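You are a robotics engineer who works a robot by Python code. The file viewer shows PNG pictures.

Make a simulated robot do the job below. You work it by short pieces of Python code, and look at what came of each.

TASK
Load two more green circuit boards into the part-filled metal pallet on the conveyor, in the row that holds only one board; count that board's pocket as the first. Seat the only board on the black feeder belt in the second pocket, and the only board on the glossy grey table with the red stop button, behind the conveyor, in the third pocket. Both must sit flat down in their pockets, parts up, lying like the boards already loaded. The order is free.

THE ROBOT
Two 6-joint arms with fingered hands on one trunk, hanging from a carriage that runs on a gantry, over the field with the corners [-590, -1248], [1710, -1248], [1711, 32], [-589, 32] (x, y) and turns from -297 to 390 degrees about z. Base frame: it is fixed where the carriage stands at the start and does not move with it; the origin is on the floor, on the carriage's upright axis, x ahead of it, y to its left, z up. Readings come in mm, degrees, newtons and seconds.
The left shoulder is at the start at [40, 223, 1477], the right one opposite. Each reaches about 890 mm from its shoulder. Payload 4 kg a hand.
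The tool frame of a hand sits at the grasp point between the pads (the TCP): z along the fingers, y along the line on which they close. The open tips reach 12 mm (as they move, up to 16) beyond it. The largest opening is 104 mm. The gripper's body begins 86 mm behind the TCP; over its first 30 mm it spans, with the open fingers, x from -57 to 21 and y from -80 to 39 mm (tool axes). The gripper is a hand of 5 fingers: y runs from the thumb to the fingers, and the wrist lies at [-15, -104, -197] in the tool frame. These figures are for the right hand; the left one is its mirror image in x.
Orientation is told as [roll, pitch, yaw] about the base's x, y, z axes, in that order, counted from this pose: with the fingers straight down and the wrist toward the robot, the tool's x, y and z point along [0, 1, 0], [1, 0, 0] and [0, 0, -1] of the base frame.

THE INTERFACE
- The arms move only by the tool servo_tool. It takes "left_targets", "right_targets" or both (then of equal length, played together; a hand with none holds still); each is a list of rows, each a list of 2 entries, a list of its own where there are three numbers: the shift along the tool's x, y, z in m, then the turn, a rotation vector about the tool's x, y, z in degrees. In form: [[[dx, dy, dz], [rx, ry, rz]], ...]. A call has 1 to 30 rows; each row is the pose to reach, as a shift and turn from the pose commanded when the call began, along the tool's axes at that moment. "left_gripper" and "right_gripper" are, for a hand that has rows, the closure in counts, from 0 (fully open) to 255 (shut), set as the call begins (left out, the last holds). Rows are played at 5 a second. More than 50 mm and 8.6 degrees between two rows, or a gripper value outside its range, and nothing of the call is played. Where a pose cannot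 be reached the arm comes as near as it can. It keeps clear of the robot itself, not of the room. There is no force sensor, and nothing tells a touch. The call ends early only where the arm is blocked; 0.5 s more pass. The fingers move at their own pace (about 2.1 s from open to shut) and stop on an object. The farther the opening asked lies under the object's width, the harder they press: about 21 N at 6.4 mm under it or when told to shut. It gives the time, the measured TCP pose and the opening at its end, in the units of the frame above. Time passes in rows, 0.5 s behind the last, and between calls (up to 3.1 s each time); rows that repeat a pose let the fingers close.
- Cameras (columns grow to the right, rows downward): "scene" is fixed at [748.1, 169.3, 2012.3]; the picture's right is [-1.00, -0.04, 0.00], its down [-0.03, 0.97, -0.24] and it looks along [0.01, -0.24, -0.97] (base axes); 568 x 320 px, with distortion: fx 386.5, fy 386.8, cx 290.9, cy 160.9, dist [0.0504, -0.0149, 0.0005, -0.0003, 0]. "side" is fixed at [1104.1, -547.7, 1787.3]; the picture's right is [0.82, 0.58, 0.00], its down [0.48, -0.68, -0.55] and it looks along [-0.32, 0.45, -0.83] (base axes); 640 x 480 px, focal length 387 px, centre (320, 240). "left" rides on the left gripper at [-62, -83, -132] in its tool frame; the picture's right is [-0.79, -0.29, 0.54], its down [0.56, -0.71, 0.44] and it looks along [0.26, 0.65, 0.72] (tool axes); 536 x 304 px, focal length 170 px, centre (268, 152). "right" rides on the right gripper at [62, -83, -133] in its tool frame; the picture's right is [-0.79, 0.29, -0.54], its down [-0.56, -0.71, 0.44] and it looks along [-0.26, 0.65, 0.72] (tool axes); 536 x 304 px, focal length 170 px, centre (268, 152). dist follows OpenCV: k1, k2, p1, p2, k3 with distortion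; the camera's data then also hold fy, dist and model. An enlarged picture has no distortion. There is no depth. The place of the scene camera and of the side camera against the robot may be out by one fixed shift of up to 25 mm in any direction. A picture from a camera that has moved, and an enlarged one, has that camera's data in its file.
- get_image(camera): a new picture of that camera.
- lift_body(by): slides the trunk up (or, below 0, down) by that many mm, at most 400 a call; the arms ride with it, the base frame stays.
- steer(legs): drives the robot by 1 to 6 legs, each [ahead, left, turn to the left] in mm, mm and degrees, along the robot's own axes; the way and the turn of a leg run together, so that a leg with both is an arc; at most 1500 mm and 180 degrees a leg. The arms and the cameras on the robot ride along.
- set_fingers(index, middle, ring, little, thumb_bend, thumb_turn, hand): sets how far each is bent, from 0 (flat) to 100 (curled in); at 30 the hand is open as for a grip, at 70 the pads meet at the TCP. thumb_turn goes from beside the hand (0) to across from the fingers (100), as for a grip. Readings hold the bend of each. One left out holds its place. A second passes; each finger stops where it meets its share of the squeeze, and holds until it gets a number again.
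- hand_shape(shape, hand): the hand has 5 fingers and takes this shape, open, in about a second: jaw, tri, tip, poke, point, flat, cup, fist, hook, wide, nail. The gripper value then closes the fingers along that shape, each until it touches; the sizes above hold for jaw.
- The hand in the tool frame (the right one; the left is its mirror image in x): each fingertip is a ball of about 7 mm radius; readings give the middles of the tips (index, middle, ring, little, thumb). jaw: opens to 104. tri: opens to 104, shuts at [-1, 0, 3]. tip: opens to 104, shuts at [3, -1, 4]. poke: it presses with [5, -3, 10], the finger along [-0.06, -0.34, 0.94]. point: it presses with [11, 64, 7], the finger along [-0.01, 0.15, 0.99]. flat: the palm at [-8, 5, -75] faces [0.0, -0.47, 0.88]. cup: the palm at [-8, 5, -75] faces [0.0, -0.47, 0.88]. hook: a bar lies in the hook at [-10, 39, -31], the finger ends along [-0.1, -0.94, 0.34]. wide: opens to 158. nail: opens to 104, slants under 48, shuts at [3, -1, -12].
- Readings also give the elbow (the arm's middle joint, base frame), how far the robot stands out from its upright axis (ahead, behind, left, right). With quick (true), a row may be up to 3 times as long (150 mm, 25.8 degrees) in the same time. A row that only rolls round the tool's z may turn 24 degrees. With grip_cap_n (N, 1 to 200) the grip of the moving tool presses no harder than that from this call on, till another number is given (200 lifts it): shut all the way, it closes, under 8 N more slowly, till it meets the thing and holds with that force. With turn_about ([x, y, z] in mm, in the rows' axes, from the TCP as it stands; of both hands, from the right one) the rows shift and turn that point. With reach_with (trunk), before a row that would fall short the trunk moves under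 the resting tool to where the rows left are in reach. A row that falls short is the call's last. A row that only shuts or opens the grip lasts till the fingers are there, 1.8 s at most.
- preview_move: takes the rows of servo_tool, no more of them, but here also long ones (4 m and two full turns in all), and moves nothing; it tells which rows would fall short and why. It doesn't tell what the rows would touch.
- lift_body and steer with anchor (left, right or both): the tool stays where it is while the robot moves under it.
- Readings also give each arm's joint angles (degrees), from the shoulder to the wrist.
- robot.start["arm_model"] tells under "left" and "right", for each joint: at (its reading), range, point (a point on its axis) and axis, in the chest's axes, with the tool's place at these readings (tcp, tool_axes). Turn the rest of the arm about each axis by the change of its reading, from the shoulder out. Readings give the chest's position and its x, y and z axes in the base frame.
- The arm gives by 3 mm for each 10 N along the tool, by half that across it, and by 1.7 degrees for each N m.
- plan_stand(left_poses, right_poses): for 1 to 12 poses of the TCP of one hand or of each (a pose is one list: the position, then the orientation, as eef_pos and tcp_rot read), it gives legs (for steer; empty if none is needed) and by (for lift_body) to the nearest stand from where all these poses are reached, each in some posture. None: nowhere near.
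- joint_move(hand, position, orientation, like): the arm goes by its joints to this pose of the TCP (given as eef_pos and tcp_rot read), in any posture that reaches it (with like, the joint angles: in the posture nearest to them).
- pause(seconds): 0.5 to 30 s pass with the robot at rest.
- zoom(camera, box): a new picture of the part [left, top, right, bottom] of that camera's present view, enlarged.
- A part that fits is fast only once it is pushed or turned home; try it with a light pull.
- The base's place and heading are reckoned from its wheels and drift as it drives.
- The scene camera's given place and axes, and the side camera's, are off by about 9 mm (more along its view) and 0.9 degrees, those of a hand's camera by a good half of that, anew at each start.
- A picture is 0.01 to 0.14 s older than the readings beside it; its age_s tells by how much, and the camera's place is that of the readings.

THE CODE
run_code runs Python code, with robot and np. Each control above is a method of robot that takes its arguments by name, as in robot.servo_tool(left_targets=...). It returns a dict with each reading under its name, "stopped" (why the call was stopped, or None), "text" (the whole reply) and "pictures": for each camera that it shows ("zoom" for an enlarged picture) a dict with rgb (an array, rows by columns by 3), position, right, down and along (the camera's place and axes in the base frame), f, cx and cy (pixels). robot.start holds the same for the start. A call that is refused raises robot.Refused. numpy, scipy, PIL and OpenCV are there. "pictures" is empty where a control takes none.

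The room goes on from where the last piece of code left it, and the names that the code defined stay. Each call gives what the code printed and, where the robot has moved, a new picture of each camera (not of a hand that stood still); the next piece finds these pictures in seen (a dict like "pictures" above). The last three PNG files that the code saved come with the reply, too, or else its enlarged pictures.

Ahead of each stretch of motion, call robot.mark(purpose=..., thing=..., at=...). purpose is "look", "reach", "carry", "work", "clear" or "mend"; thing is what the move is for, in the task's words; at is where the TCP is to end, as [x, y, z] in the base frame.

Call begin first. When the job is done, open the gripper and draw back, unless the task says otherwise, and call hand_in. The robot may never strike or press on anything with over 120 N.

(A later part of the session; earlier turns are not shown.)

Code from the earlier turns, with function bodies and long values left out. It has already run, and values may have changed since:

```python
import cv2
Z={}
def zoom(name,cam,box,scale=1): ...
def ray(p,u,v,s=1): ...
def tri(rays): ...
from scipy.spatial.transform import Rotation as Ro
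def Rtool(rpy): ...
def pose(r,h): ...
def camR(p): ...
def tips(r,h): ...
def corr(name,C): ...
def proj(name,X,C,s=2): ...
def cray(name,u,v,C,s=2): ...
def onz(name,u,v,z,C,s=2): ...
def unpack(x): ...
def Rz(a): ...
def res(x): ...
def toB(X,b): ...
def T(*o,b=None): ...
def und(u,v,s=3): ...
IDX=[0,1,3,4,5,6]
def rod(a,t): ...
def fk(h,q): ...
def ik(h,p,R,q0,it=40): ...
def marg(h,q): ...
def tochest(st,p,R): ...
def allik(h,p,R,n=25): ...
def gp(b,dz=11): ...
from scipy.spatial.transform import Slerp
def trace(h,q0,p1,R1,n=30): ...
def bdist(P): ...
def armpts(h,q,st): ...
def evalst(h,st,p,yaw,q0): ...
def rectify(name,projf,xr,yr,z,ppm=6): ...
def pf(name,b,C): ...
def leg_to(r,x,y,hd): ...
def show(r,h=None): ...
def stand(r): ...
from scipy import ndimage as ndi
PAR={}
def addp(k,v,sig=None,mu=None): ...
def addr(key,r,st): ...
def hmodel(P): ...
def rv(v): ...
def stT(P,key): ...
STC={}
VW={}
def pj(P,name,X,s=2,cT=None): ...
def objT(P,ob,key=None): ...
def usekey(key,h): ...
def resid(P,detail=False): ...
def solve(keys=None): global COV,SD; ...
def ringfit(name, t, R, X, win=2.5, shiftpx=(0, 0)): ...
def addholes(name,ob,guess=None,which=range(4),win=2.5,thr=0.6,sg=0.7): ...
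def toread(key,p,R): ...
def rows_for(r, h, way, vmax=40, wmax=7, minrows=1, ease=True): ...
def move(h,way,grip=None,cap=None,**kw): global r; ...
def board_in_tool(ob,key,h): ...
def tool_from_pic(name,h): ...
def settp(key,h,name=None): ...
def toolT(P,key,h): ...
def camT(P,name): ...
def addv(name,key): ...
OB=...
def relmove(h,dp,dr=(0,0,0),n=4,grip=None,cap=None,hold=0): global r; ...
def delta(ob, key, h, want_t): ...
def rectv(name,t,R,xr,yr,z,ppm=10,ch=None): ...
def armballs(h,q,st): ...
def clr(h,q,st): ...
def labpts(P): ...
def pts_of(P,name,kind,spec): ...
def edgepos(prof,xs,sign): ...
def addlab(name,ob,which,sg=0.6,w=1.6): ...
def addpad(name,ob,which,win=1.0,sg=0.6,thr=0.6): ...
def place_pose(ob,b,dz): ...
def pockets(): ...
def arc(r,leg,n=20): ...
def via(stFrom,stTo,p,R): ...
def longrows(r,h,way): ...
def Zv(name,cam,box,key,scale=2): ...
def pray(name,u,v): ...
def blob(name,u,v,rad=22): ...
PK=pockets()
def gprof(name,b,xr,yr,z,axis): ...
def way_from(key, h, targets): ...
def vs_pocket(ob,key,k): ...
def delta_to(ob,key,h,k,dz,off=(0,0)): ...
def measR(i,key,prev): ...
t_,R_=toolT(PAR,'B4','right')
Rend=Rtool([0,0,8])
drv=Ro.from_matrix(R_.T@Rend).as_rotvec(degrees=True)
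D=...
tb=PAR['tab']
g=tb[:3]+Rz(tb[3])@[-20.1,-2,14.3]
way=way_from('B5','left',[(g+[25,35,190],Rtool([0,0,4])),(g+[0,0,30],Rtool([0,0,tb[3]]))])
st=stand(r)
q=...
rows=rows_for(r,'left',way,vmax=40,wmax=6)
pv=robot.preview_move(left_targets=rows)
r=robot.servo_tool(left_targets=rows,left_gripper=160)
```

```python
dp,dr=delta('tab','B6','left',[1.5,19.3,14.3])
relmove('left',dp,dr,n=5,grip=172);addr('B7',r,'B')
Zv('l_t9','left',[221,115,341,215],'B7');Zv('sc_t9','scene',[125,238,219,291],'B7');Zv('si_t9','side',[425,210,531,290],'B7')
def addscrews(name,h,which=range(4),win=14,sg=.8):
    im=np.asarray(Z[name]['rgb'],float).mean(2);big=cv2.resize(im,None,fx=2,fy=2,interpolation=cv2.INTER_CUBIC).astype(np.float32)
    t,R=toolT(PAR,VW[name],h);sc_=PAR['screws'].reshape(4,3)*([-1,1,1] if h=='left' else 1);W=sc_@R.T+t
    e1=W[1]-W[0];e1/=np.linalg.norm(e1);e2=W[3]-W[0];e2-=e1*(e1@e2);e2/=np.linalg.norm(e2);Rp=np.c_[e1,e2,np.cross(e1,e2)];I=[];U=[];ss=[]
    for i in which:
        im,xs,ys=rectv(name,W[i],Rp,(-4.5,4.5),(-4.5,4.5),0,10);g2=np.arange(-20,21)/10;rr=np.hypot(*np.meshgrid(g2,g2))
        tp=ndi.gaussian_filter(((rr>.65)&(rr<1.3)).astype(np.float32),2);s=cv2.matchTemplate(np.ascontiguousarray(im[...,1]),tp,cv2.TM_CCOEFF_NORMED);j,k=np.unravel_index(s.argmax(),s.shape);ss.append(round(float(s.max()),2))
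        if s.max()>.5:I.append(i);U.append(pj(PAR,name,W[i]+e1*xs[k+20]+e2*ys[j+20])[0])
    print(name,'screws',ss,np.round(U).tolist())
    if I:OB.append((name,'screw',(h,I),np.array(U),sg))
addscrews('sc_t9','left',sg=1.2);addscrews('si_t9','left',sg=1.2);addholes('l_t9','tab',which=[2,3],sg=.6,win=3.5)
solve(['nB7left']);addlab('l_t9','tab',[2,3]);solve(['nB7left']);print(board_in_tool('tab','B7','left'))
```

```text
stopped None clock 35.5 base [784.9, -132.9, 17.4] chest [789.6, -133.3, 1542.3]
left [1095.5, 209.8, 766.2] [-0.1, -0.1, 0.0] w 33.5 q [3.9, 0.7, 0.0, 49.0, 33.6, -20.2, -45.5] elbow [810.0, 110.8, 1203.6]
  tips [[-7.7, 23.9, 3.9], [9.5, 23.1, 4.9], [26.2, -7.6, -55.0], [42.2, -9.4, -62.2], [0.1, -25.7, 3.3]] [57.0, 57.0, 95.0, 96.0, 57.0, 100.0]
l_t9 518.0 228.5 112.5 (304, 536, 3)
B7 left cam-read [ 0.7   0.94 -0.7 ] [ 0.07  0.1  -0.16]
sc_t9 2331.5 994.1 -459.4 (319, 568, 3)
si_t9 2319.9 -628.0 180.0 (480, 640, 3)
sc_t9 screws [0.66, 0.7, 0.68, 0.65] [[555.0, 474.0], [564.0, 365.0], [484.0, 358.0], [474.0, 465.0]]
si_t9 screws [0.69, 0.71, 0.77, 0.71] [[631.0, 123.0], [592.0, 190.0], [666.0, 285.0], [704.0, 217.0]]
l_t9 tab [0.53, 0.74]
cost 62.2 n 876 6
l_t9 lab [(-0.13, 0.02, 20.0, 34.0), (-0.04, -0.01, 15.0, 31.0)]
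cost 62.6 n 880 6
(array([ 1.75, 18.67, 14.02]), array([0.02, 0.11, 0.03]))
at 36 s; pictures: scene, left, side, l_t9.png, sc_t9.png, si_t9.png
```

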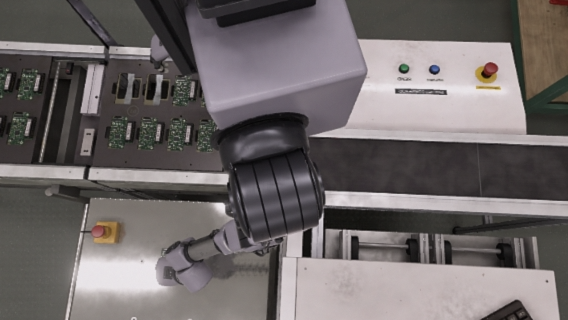

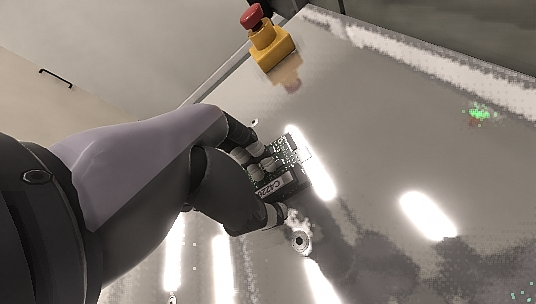

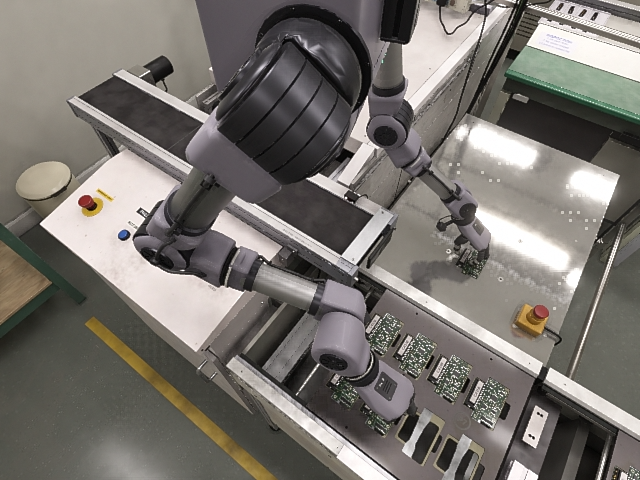

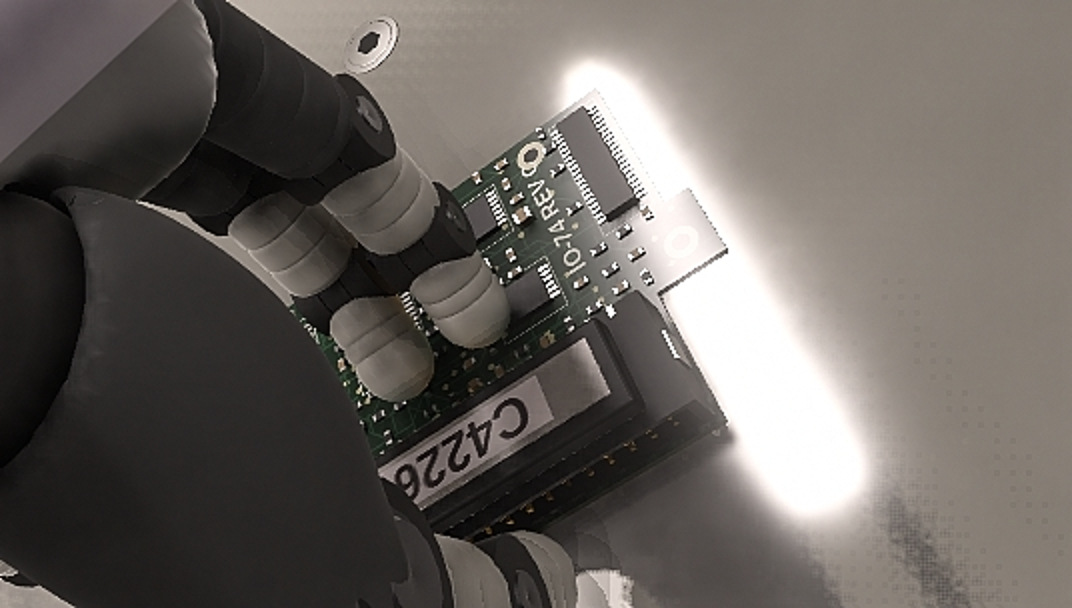

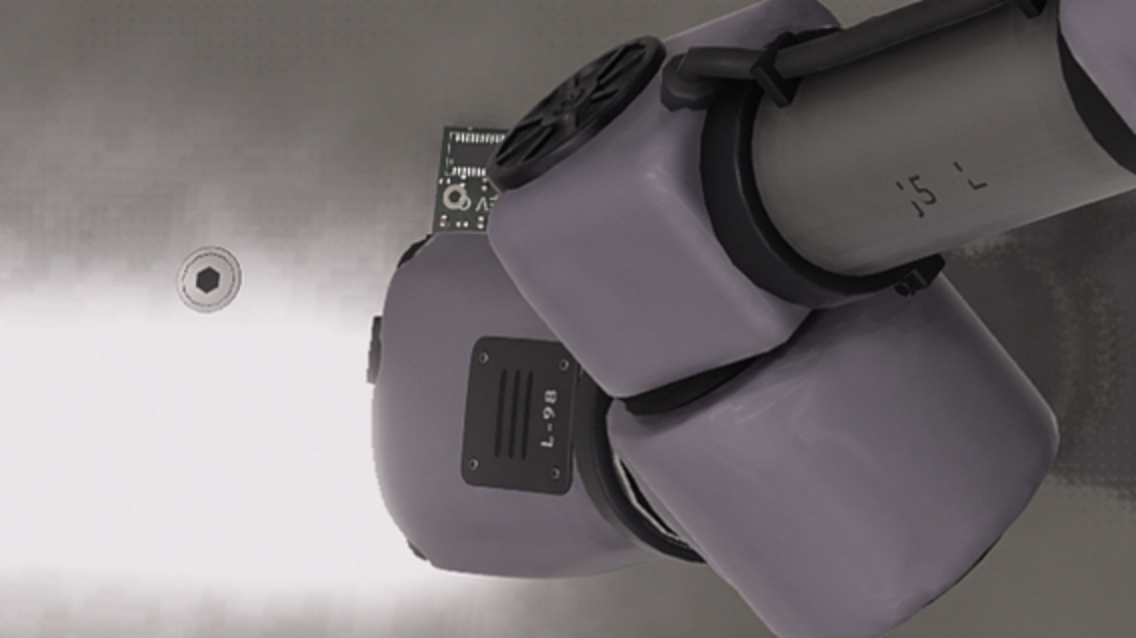

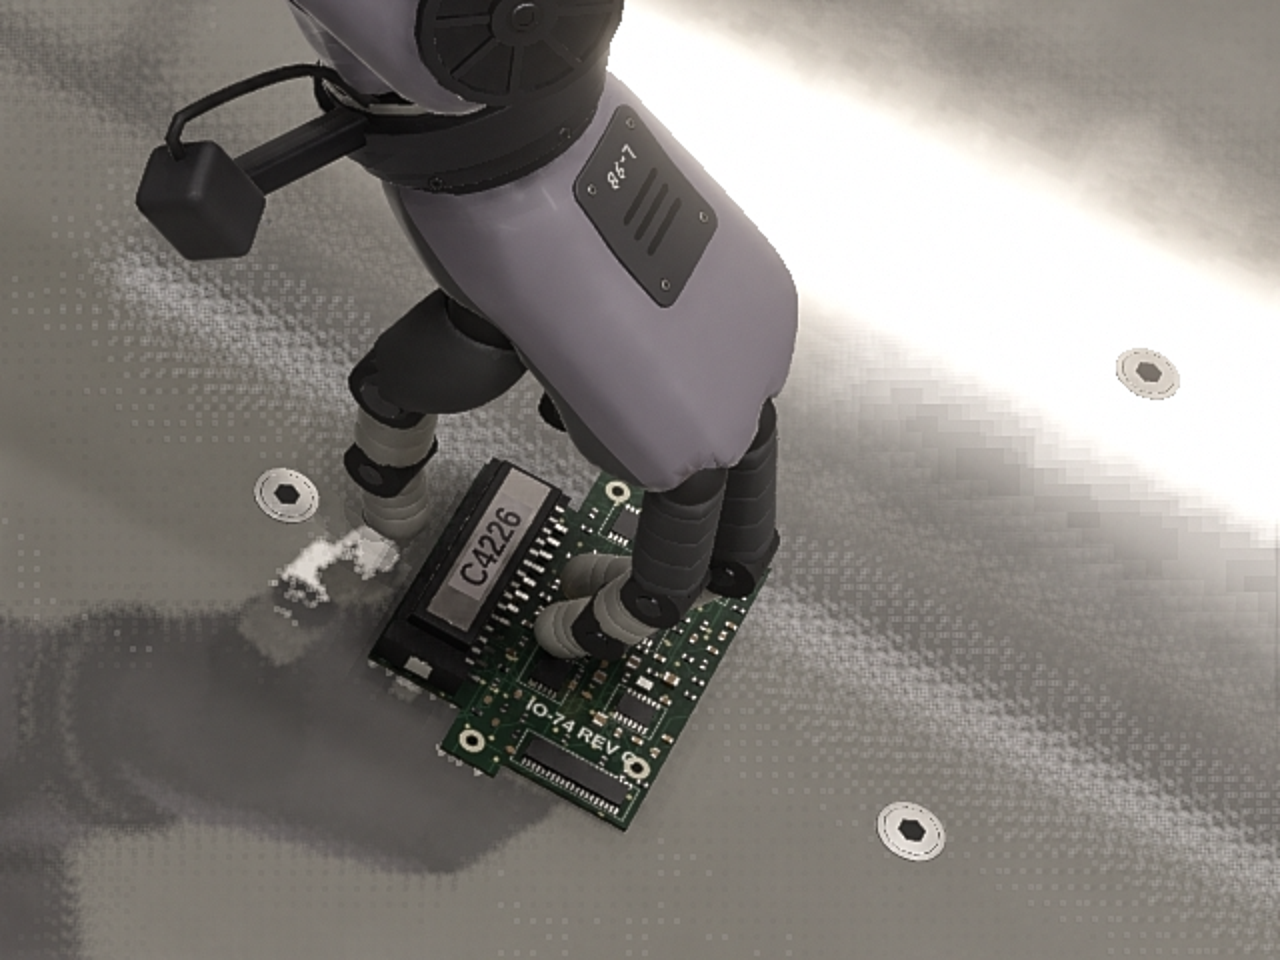

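```python
relmove('left',[0,0,0],n=1,hold=3,grip=255,cap=15);addr('B8',r,'B')
Zv('l_t10','left',[221,115,341,215],'B8');Zv('si_t10','side',[425,210,531,290],'B8')
PK=pockets();stB=stand(r);stC=(800,-680,12,1542)
pp=gp(PK[2],14);carry=via(stC,stB,pp+[0,0,85],Rtool([0,0,0]));print(carry[0])
q=np.array(r['left_joint angles']);p0,R0_=pose(r,'left')
for w in[(p0+[0,0,50],R0_),carry]:
    q,e,mm,dm,Q=trace('left',q,*tochest(stB,*w));print('  L',np.round(q[IDX]),round(e,1),round(mm),min(clr('left',q_,stB) for q_ in Q))
leg=leg_to(r,*stC[:3]);print(leg)
for st in arc(r,leg,8):
    w=lambda h,q_:np.round(Rz(st[2])@fk(h,q_)[0]+[st[0],st[1],st[3]])
    print(np.round(st),clr('right',np.array(r['right_joint angles']),st),clr('left',q,st),w('left',q),w('right',np.array(r['right_joint angles'])))
q2,e,mm,dm,Q=trace('left',q,*tochest(stC,pp,Rtool([0,0,0])));print(np.round(q2[IDX]),e,mm,clr('left',q2,stC))
```

```text
stopped None clock 37.4 base [784.9, -132.9, 17.4] chest [789.6, -133.3, 1542.3]
left [1095.6, 210.2, 766.5] [0.0, -0.1, 0.0] w 15.5 q [3.8, 0.8, 0.0, 49.0, 33.5, -20.2, -45.4] elbow [810.0, 110.8, 1203.6]
  tips [[-7.3, 15.0, 4.3], [10.2, 14.0, 4.7], [27.1, -7.1, -64.4], [42.6, -8.7, -67.7], [-0.3, -15.6, 2.1]] [64.0, 64.0, 100.0, 100.0, 63.0, 100.0]
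l_t10 518.0 228.5 112.5 (304, 536, 3)
B8 left cam-read [ 0.71  0.99 -0.62] [ 0.01  0.09 -0.16]
si_t10 2319.9 -628.0 180.0 (480, 640, 3)
[1129.14  247.58  948.47]
  L [ -4.   0.  68.  21. -30. -33.] 0.0 23 (49, 'cab')
  L [ -6.   2.  94.  11. -52. -15.] 0.0 23 (49, 'cab')
[-124.27121734960578, -533.2212612046192, -5.399999999999999]
[ 790. -201.   17. 1542.] (178, 'console') (81, 'feeder') [1134.  176.  948.] [1100. -416.  988.]
[ 794. -270.   16. 1542.] (179, 'console') (80, 'feeder') [1142.  103.  948.] [1102. -488.  988.]
[ 797. -338.   15. 1542.] (194, 'console') (80, 'feeder') [1149.   31.  948.] [1102. -560.  988.]
[ 799. -406.   15. 1542.] (224, 'console') (80, 'feeder') [1156.  -42.  948.] [1102. -632.  988.]
[ 800. -475.   14. 1542.] (266, 'console') (84, 'feeder') [1162. -114.  948.] [1100. -704.  988.]
[ 801. -543.   13. 1542.] (316, 'console') (100, 'feeder') [1167. -187.  948.] [1098. -776.  988.]
[ 801. -612.   13. 1542.] (371, 'console') (135, 'feeder') [1171. -260.  948.] [1096. -848.  988.]
[ 800. -680.   12. 1542.] (429, 'console') (141, 'console') [1174. -333.  948.] [1092. -920.  988.]
[ -2.   2.  74.  15. -36. -20.] 0.021719080210284247 24.78713065566632 (86, 'conv')
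at 37 s; pictures: scene, left, side, l_t10.png, si_t10.png
```

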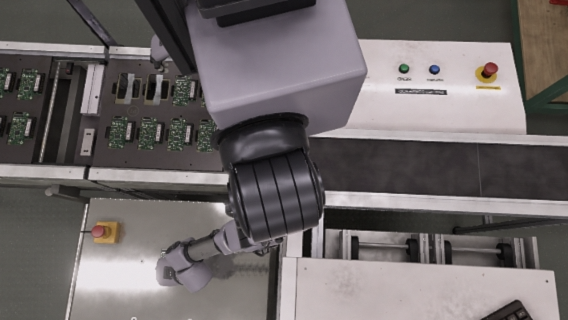

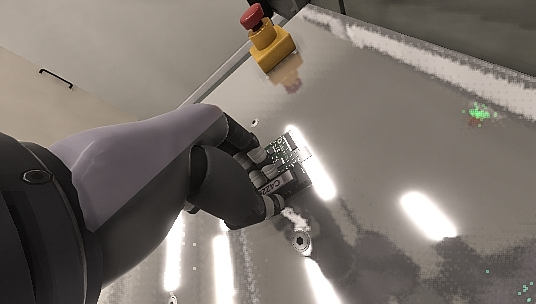

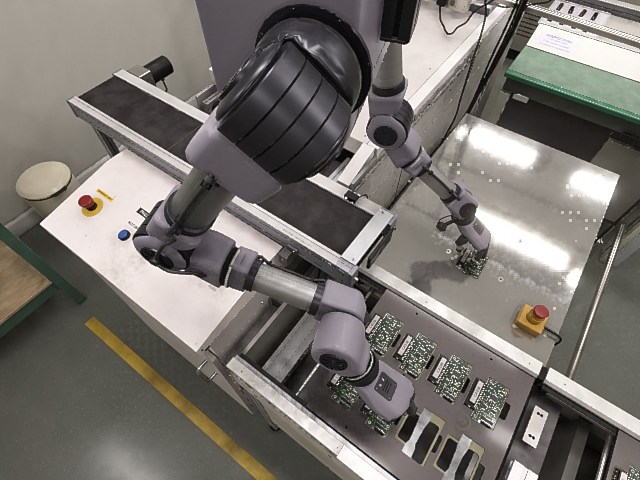

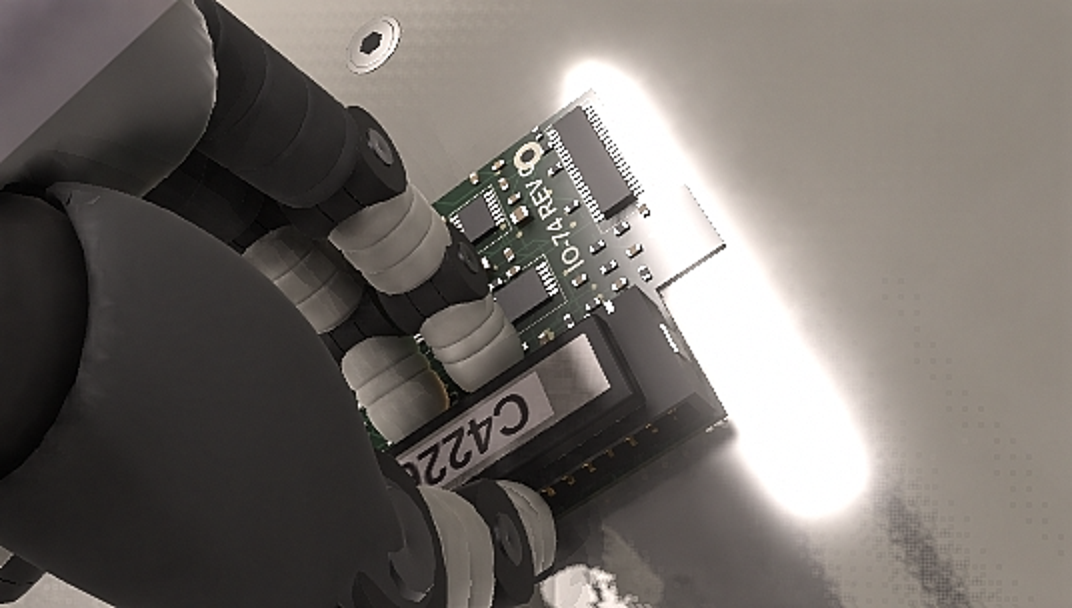

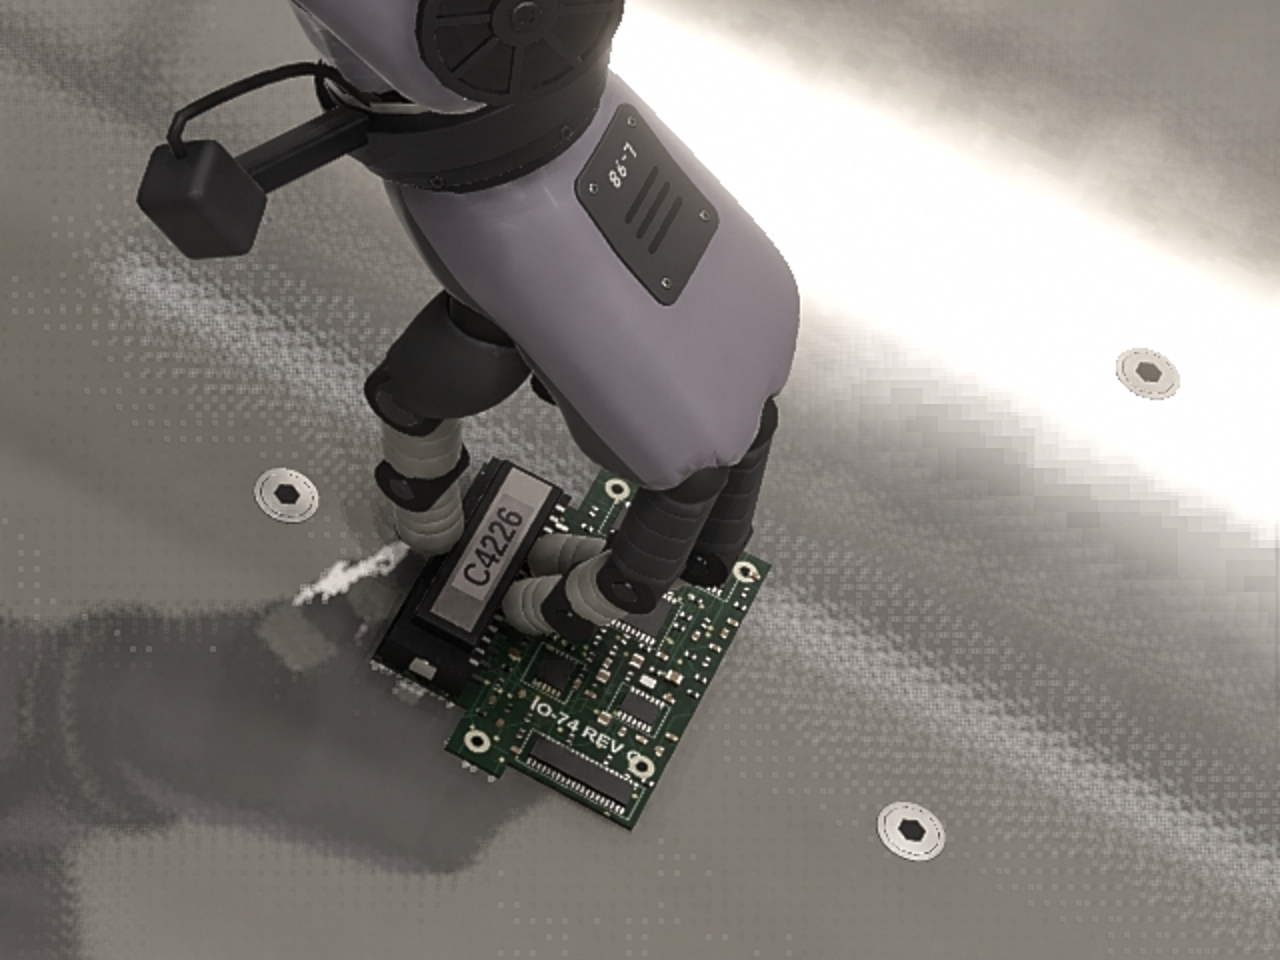

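```python
robot.mark(purpose='carry',thing='board from the grey table to the third pocket',at=[float(v) for v in pp])
p0,R0_=pose(r,'left');pe,Re=carry;sl=Slerp([0,1],Ro.from_matrix([R0_,Re]))
zs=[4,12,26,46,72,100,128,152,170,179,182];dz=pe[2]-p0[2];rows=[]
for z in zs:
    z=z*dz/182;f=np.clip((z-25)/(dz-25),0,1);p=np.r_[p0[:2]+(pe[:2]-p0[:2])*f,p0[2]+z]
    rows.append([(R0_.T@(p-p0)/1000).tolist(),Ro.from_matrix(R0_.T@sl(f).as_matrix()).as_rotvec(degrees=True).tolist()])
pv=robot.preview_move(left_targets=rows);print(pv['text'].split('\n')[0]);assert 'every row' in pv['text']
r=robot.servo_tool(left_targets=rows);show(r,'left');addr('B9',r,'B')
Zv('l_h11','left',[221,115,341,215],'B9');Zv('si_h11','side',[470,150,576,250],'B9');Zv('sc_h11','scene',[85,255,199,319],'B9')
```

```text
every row is in reach
stopped None clock 40.1 base [784.9, -132.9, 17.4] chest [789.5, -133.3, 1542.3]
left [1130.6, 246.5, 948.1] [0.1, 0.1, 5.1] w 15.5 q [-6.1, 2.1, 0.0, 93.9, 11.0, -51.8, -15.2] elbow [750.8, 100.6, 1199.7]
  tips [[-7.3, 15.0, 4.3], [10.2, 14.0, 4.7], [26.6, -4.5, -65.1], [42.4, -8.3, -69.1], [-0.3, -15.6, 2.1]] [64.0, 64.0, 100.0, 100.0, 63.0, 100.0]
l_h11 518.0 228.5 112.5 (304, 536, 3)
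B9 left cam-read [ 1.55  1.73 -1.07] [ 0.09 -0.02 -0.02]
si_h11 1855.9 -654.4 432.0 (480, 640, 3)
sc_h11 1936.5 1019.4 -463.8 (319, 568, 3)
at 40 s; pictures: scene, left, side, l_h11.png, si_h11.png, sc_h11.png
```

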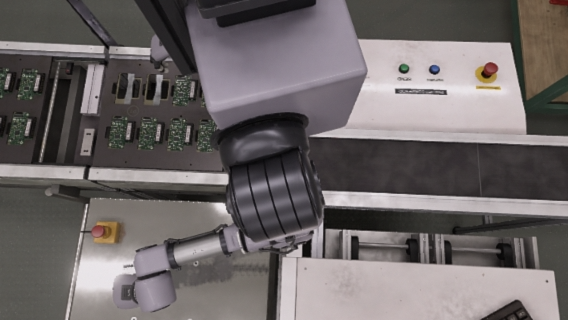

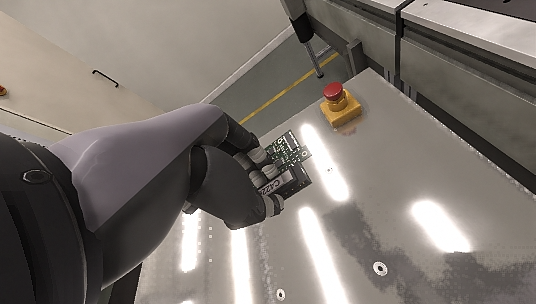

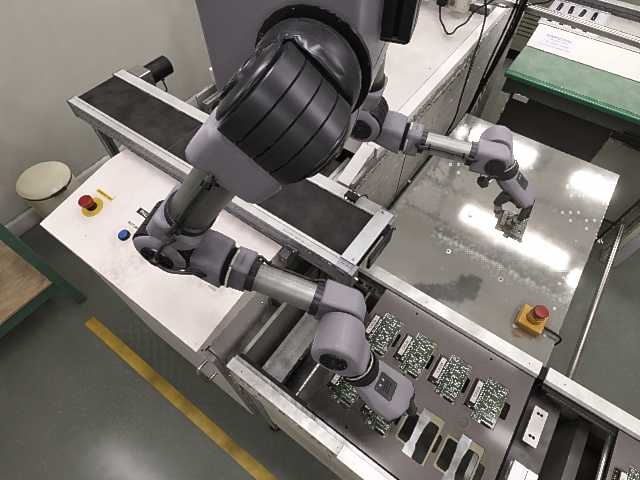

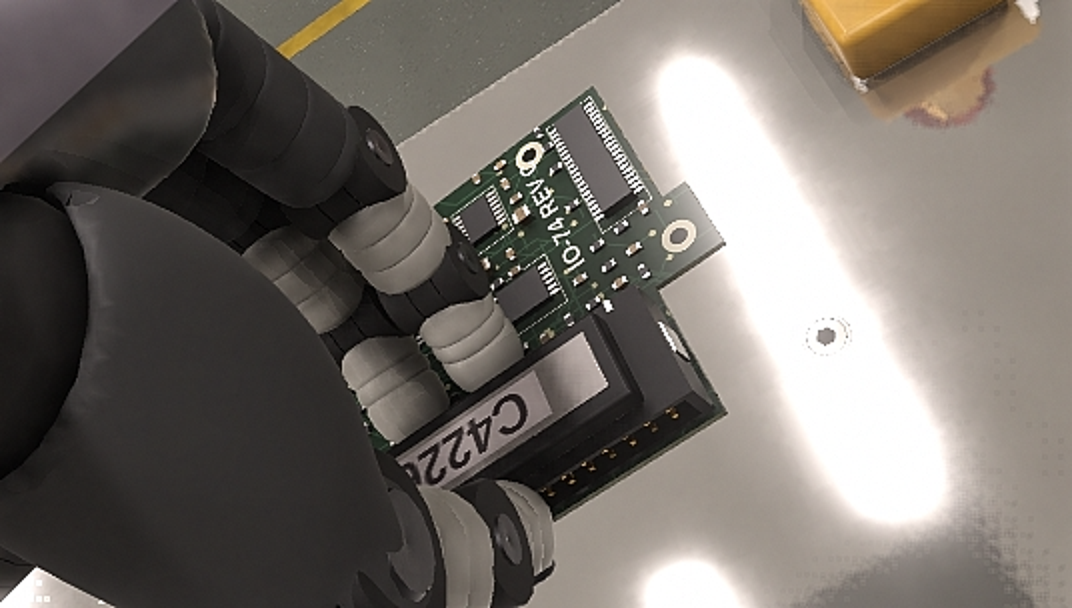

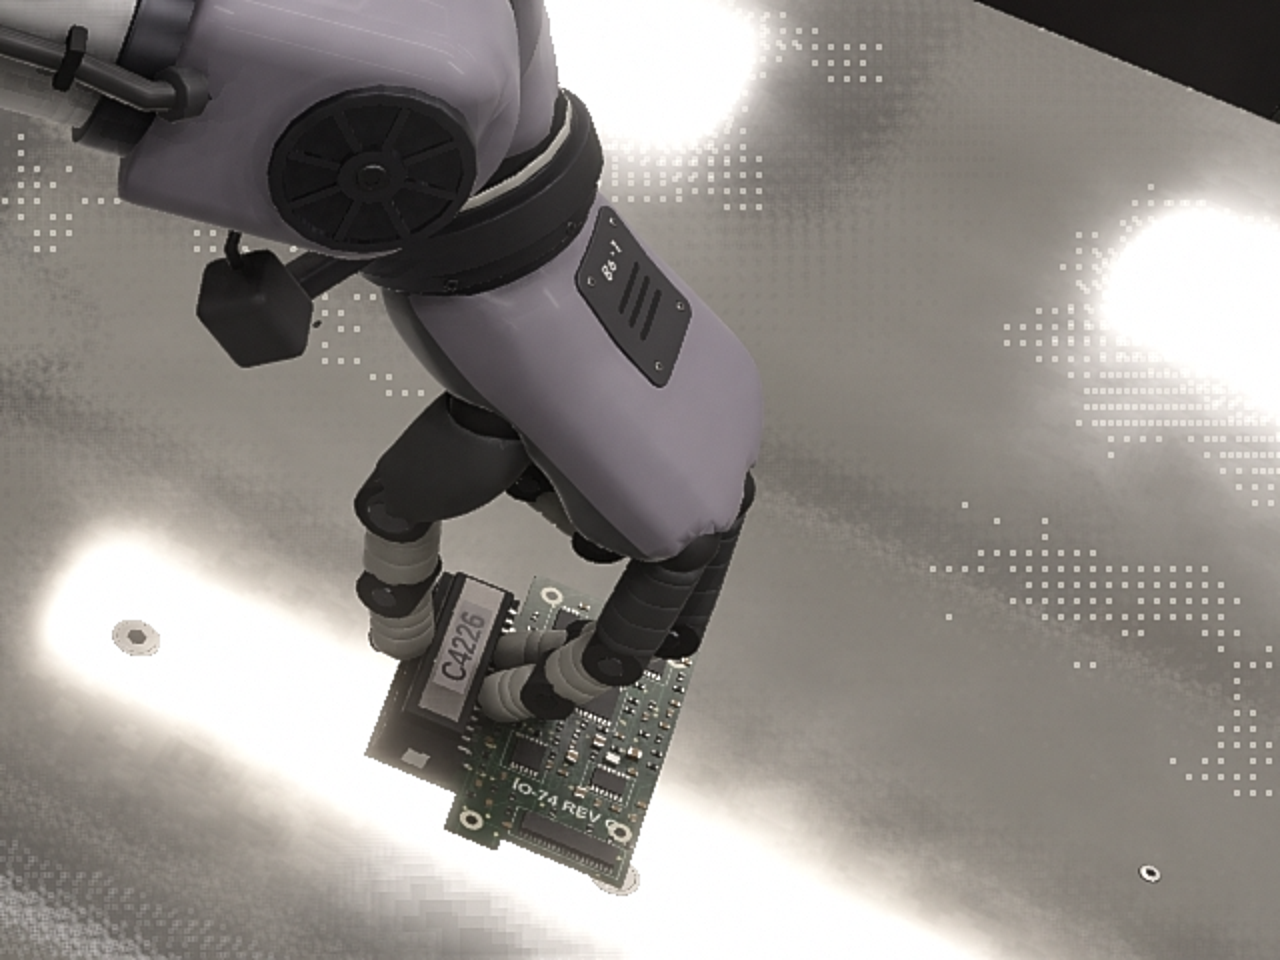

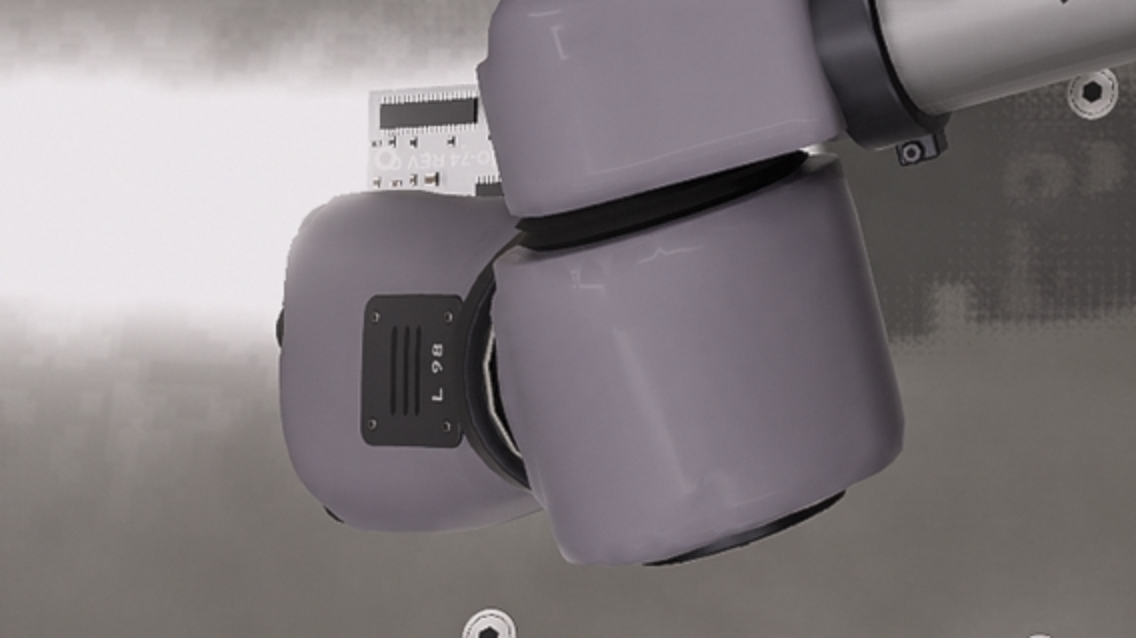

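```python
addp('hl1',[1.8,19,14,0,0,0],[4]*3+[4]*3)
addholes('l_h11','hl1',[(678,236),(528,156)],[2,3],sg=.4);addholes('si_h11','hl1',[(551,596),(471,820),(620,832)],[0,2,3],sg=.4)
addscrews('si_h11','left',sg=1.2);addscrews('sc_h11','left',sg=1.2)
solve(['hl1','nB9left']);addlab('l_h11','hl1',[2,3]);addlab('si_h11','hl1',range(4));solve(['hl1','nB9left']);print(PAR['hl1'],SD['hl1'])
r=robot.steer(legs=[leg_to(r,*stC[:3])]);show(r)
STC['C']=np.array(r['robot x, y, heading'][:2]);addr('C1',r,'C')
Zv('l_hC1','left',[236,115,336,200],'C1');Zv('l_wC1','left',[250,120,520,304],'C1');Zv('sc_hC1','scene',[100,45,206,115],'C1');Zv('si_hC1','side',[385,385,491,480],'C1')
```

```text
l_h11 hl1 [0.78, 0.81]
si_h11 hl1 [0.9, 0.88, 0.79]
si_h11 screws [0.51, 0.56, 0.68, 0.58] [[613.0, 222.0], [591.0, 282.0], [659.0, 366.0], [681.0, 306.0]]
sc_h11 screws [0.58, 0.56, 0.59, 0.54] [[447.0, 427.0], [449.0, 317.0], [375.0, 317.0], [372.0, 425.0]]
cost 67.1 n 924 12
l_h11 lab [(-0.1, -0.02, 34.0, 38.0), (0.0, -0.01, 37.0, 44.0)]
si_h11 lab [(-0.03, -0.0, 17.0, 14.0), (0.03, 0.0, 17.0, 13.0), (0.02, 0.0, 11.0, 7.0), (-0.02, -0.01, 9.0, 7.0)]
cost 67.5 n 936 12
[ 1.53 18.9  14.51 -1.26  1.02  0.95] [0.07 0.2  0.28 0.13 0.12 0.08]
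stopped None clock 43.4 base [803.2, -665.9, 12.5] chest [803.2, -668.8, 1541.6]
left [1176.2, -318.0, 947.5] [0.1, 0.0, 0.4] w 15.5 q [-6.1, 2.2, 0.0, 94.0, 11.1, -51.9, -15.2] elbow [784.1, -431.0, 1195.2]
  tips [[-7.3, 15.0, 4.3], [10.2, 14.0, 4.7], [26.6, -4.5, -65.1], [42.4, -8.3, -69.1], [-0.3, -15.6, 2.1]] [64.0, 64.0, 100.0, 100.0, 63.0, 100.0]
right [1095.1, -906.6, 987.4] [-0.2, 0.1, 2.9] w 38.4 q [-42.4, 2.2, 0.0, 120.7, -7.9, -42.2, 15.5] elbow [690.0, -935.6, 1268.5]
  tips [[7.5, 26.6, 3.9], [-10.0, 26.7, 4.0], [-26.4, -7.3, -55.9], [-41.3, -9.4, -62.4], [0.0, -28.2, 2.8]] [55.0, 55.0, 95.0, 96.0, 55.0, 100.0]
l_hC1 609.4 203.6 132.3 (304, 536, 3)
C1 left cam-read [0.17 1.13 1.04] [ 0.02 -0.02 -0.14]
l_wC1 281.5 93.2 52.9 (304, 536, 3)
sc_hC1 1770.0 909.1 526.9 (319, 568, 3)
si_hC1 1953.6 -276.2 -732.6 (480, 640, 3)
at 43 s; pictures: scene, right, left, side, l_wC1.png, sc_hC1.png, si_hC1.png
```

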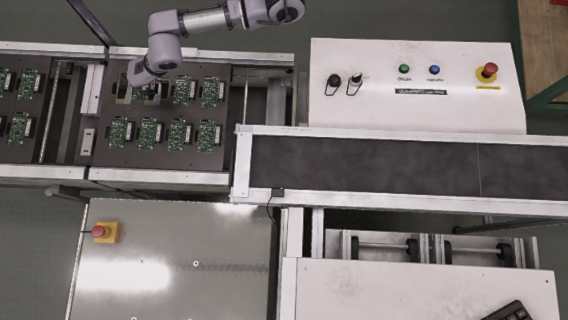

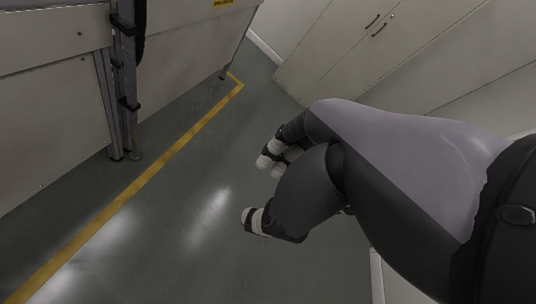

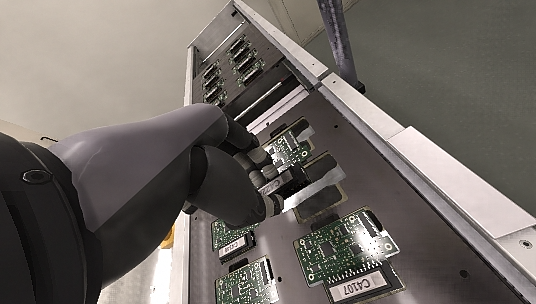

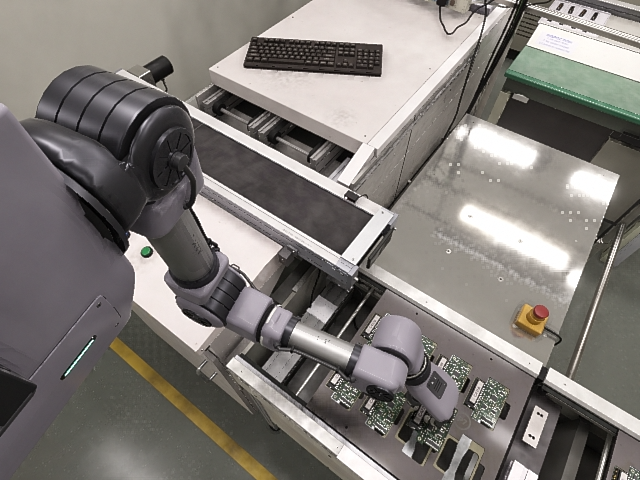

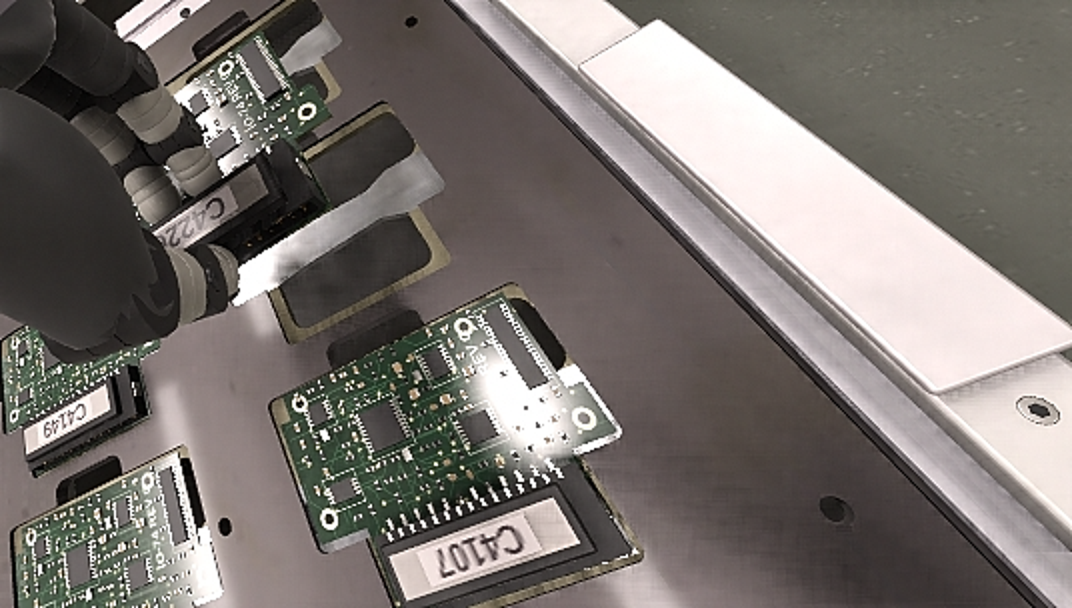

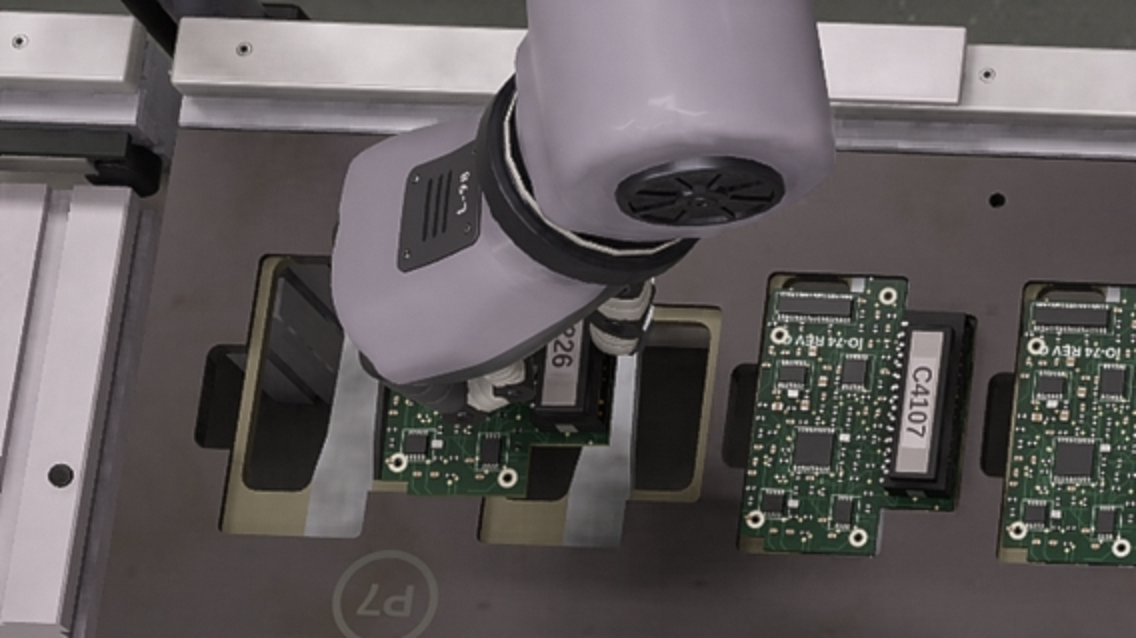

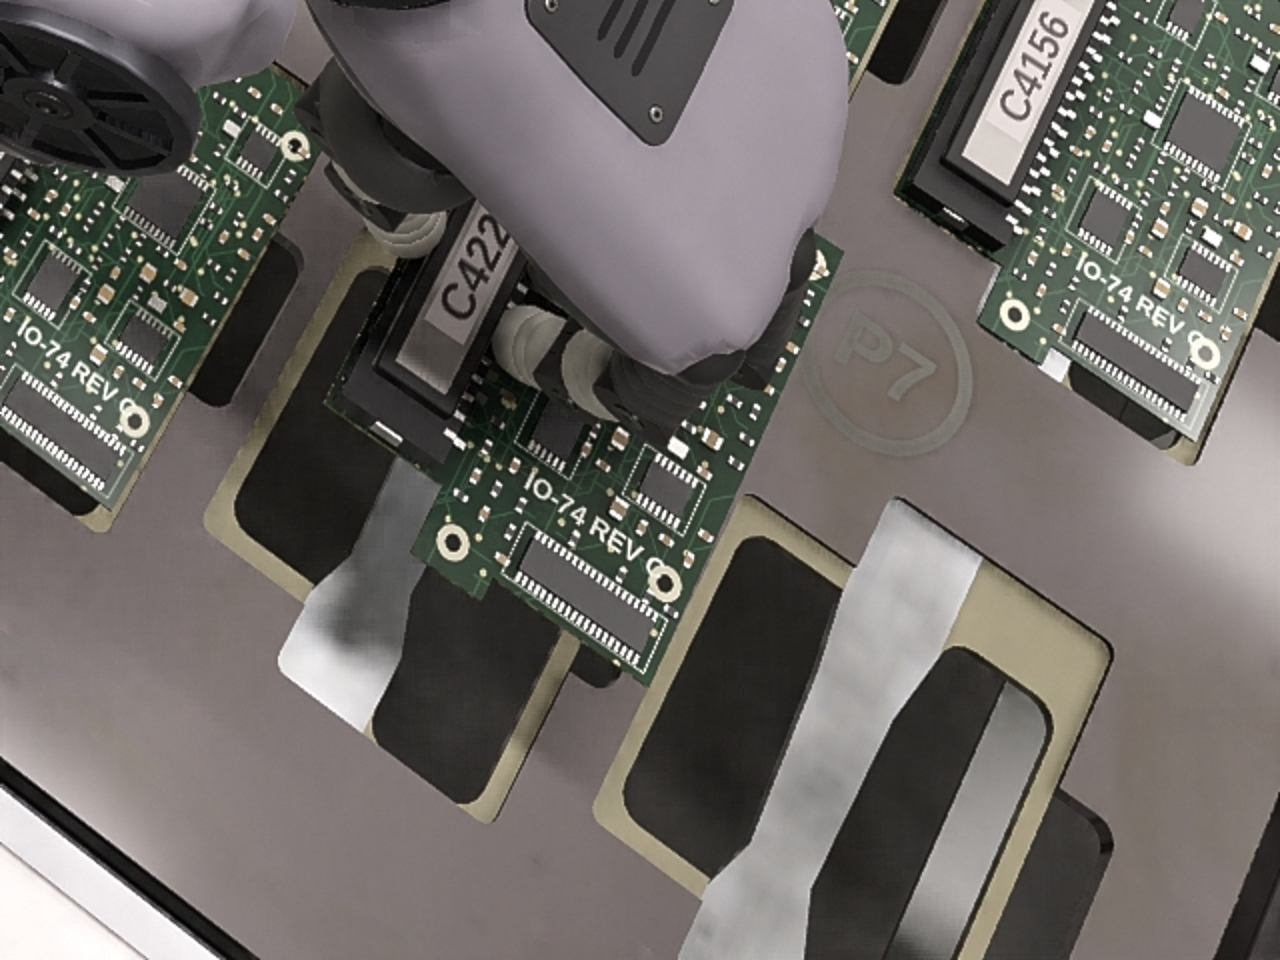

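```python
addp('hl2',PAR['hl1'].copy(),[2]*3+[2]*3)
addholes('sc_hC1','hl2',[(508,478),(398,462)],[0,1],sg=.4);addholes('si_hC1','hl2',[(452,542),(664,583)],[2,3],sg=.4);addholes('l_hC1','hl2',which=[2,3],sg=.4)
addholes('l_wC1','new2',[(329,519),(300,403),(586,419),(464,326)],sg=.5);addholes('l_wC1','b42',[(32,536),(147,481)],[1,3],sg=.6);addholes('sc_hC1','new2',sg=.4)
solve(['hl2','nC1left','stC']);addlab('l_hC1','hl2',[2,3]);addlab('si_hC1','hl2',[2,3]);addlab('sc_hC1','hl2',[0,1]);addlab('l_wC1','new2',range(4));addscrews('si_hC1','left',[2],sg=1.2);addscrews('sc_hC1','left',[0,2,3],sg=1.2)
solve(['hl2','nC1left','stC','left','hl1','nB9left','nB6left','nB7left','new2']);print(PAR['hl2'],SD['hl2'],PAR['stC'],vs_pocket('hl2','C1',2))
mx=0
for o in OB:
    if 'C1' in o[0]:
        e=(pj(PAR,o[0],pts_of(PAR,*o[:3]))-o[3]).ravel();print(o[:3],np.round(e,1));mx=max(mx,np.abs(e).max())
dp,dr=delta_to('hl2','C1','left',2,7);print(dp,dr)
assert mx<2.5
u=[.08,.25,.48,.7,.86,.95,.99,1];lat=[.15,.45,.75,.95,1,1,1,1]
t_,R_=toolT(PAR,'C1','left');dw=R_@dp
rows=[[(R_.T@np.r_[dw[:2]*l,dw[2]*ui]/1000).tolist(),(dr*l).tolist()] for ui,l in zip(u,lat)]
r=robot.servo_tool(left_targets=rows);show(r,'left');addr('C2',r,'C')
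def measL(i,key,prev):
    ob='hl%d'%i;addp(ob,PAR[prev].copy(),[2]*3+[2]*3);n=[f'l_h{key}',f'l_w{key}',f'sc_h{key}',f'si_h{key}']
    Zv(n[1],'left',[240,110,480,304],key);Zv(n[0],'left',[236,115,336,200],key);Zv(n[2],'scene',[110,62,204,115],key);Zv(n[3],'side',[370,390,476,470],key)
    addholes(n[2],ob,which=[0,1],sg=.4,win=3.5,thr=.7);addholes(n[3],ob,which=[1,2,3],sg=.4,win=3.5,thr=.7);addholes(n[0],ob,which=[2,3],sg=.4,win=3.5)
    addholes(n[1],'new2',sg=.5,win=3.5)
    solve([ob,'n'+key+'left']);addlab(n[0],ob,[2,3]);addlab(n[3],ob,[2,3]);solve([ob,'n'+key+'left'])
    print('in hand',PAR[ob],'vs pocket',vs_pocket(ob,key,2))
    print('max res',max(np.abs(pj(PAR,o[0],pts_of(PAR,*o[:3]))-o[3]).max() for o in OB if o[0] in n))
measL(3,'C2','hl2')
```

```text
sc_hC1 hl2 [0.92, 0.88]
si_hC1 hl2 [0.88, 0.76]
l_hC1 hl2 [0.85, 0.78]
l_wC1 new2 [0.86, 0.8, 0.76, 0.74]
l_wC1 b42 [0.83, 0.76]
sc_hC1 new2 [0.91, 0.9, 0.9, 0.85]
cost 70.3 n 983 15
l_hC1 lab [(-0.04, 0.0, 18.0, 22.0), (-0.17, 0.07, 13.0, 20.0)]
si_hC1 lab [(-0.03, 0.03, 13.0, 19.0), (-0.04, 0.07, 15.0, 21.0)]
sc_hC1 lab [(0.04, 0.16, 8.0, 9.0), (-0.15, 0.12, 10.0, 9.0)]
l_wC1 lab [(-0.05, 0.03, 36.0, 27.0), (0.06, 0.02, 36.0, 26.0), (-0.07, 0.04, 41.0, 33.0), (0.02, 0.06, 45.0, 35.0)]
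si_hC1 screws [0.76] [[656.0, 114.0]]
sc_hC1 screws [0.57, 0.42, 0.45] [[467.0, 229.0]]
cost 70.2 n 1007 49
[ 1.57 19.31 14.72 -1.32  0.89  0.9 ] [0.13 0.1  0.21 0.15 0.1  0.05] [-0.32  0.55  0.01] (array([ 1.2 , 15.68, 85.12]), array([-1.2 ,  0.93,  1.24]))
('sc_hC1', 'hole', ('hl2', [0, 1])) [-0.   0.2 -0.1  0.2]
('si_hC1', 'hole', ('hl2', [2, 3])) [-0.1  0.  -0.1 -0.1]
('l_hC1', 'hole', ('hl2', [2, 3])) [ 0.1  0.  -0.1 -0.1]
('l_wC1', 'hole', ('new2', [0, 1, 2, 3])) [-0.   0.1 -0.  -0.  -0.1  0.1  0.   0.2]
('l_wC1', 'hole', ('b42', [1, 3])) [-0.   0.  -0.2 -0.1]
('sc_hC1', 'hole', ('new2', [0, 1, 2, 3])) [-0.   0.2 -0.   0.2 -0.   0.1  0.   0.2]
('l_hC1', 'lab', ('hl2', [2, 3])) [-0.1  0.5  0.  -0.5]
('si_hC1', 'lab', ('hl2', [2, 3])) [ 0.  -0.   0.   0.1]
('sc_hC1', 'lab', ('hl2', [0, 1])) [ 0.3 -0.2 -0.3 -0.1]
('l_wC1', 'lab', ('new2', [0, 1, 2, 3])) [-0.  -0.2  0.1  0.3 -0.  -0.2  0.3  0.1]
('si_hC1', 'screw', ('left', [2])) [-0.2 -0.5]
('sc_hC1', 'screw', ('left', [0])) [-0.3 -0.8]
[-15.73  -1.5   78.43] [-0.94  1.2   1.23]
stopped None clock 45.2 base [803.2, -666.3, 12.5] chest [803.2, -669.1, 1541.6]
left [1175.6, -333.7, 870.0] [1.0, -0.9, -0.7] w 15.5 q [-3.4, -0.2, 0.0, 76.7, 11.8, -36.6, -20.7] elbow [803.2, -440.1, 1198.7]
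  tips [[-7.3, 15.0, 4.3], [10.2, 14.0, 4.7], [26.5, -4.4, -65.8], [43.1, -6.8, -68.9], [-0.8, -16.1, 3.1]] [64.0, 65.0, 100.0, 100.0, 63.0, 100.0]
l_wC2 267.0 123.8 65.8 (304, 536, 3)
C2 left cam-read [-0.64  1.15  1.27] [ 0.08  0.13 -0.13]
l_hC2 609.4 203.6 132.3 (304, 536, 3)
sc_hC2 2331.5 1084.0 592.8 (319, 568, 3)
si_hC2 2319.9 -298.0 -900.0 (480, 640, 3)
sc_hC2 hl3 [0.93, 0.86]
si_hC2 hl3 [0.82, 0.87, 0.74]
l_hC2 hl3 [0.85, 0.78]
l_wC2 new2 [0.69, 0.46, 0.47, 0.78]
cost 72.8 n 1037 12
l_hC2 lab [(-0.01, -0.05, 23.0, 20.0), (-0.06, -0.01, 22.0, 21.0)]
si_hC2 lab [(-0.02, -0.07, 15.0, 16.0), (-0.09, 0.01, 15.0, 16.0)]
cost 73.5 n 1045 12
in hand [ 2.04 19.22 14.54 -0.45  0.31  2.99] vs pocket (array([-0.32,  0.51,  7.5 ]), array([ 0.58, -0.55,  2.22]))
max res 0.3572916150678793
at 45 s; pictures: scene, left, side, l_hC2.png, sc_hC2.png, si_hC2.png
```

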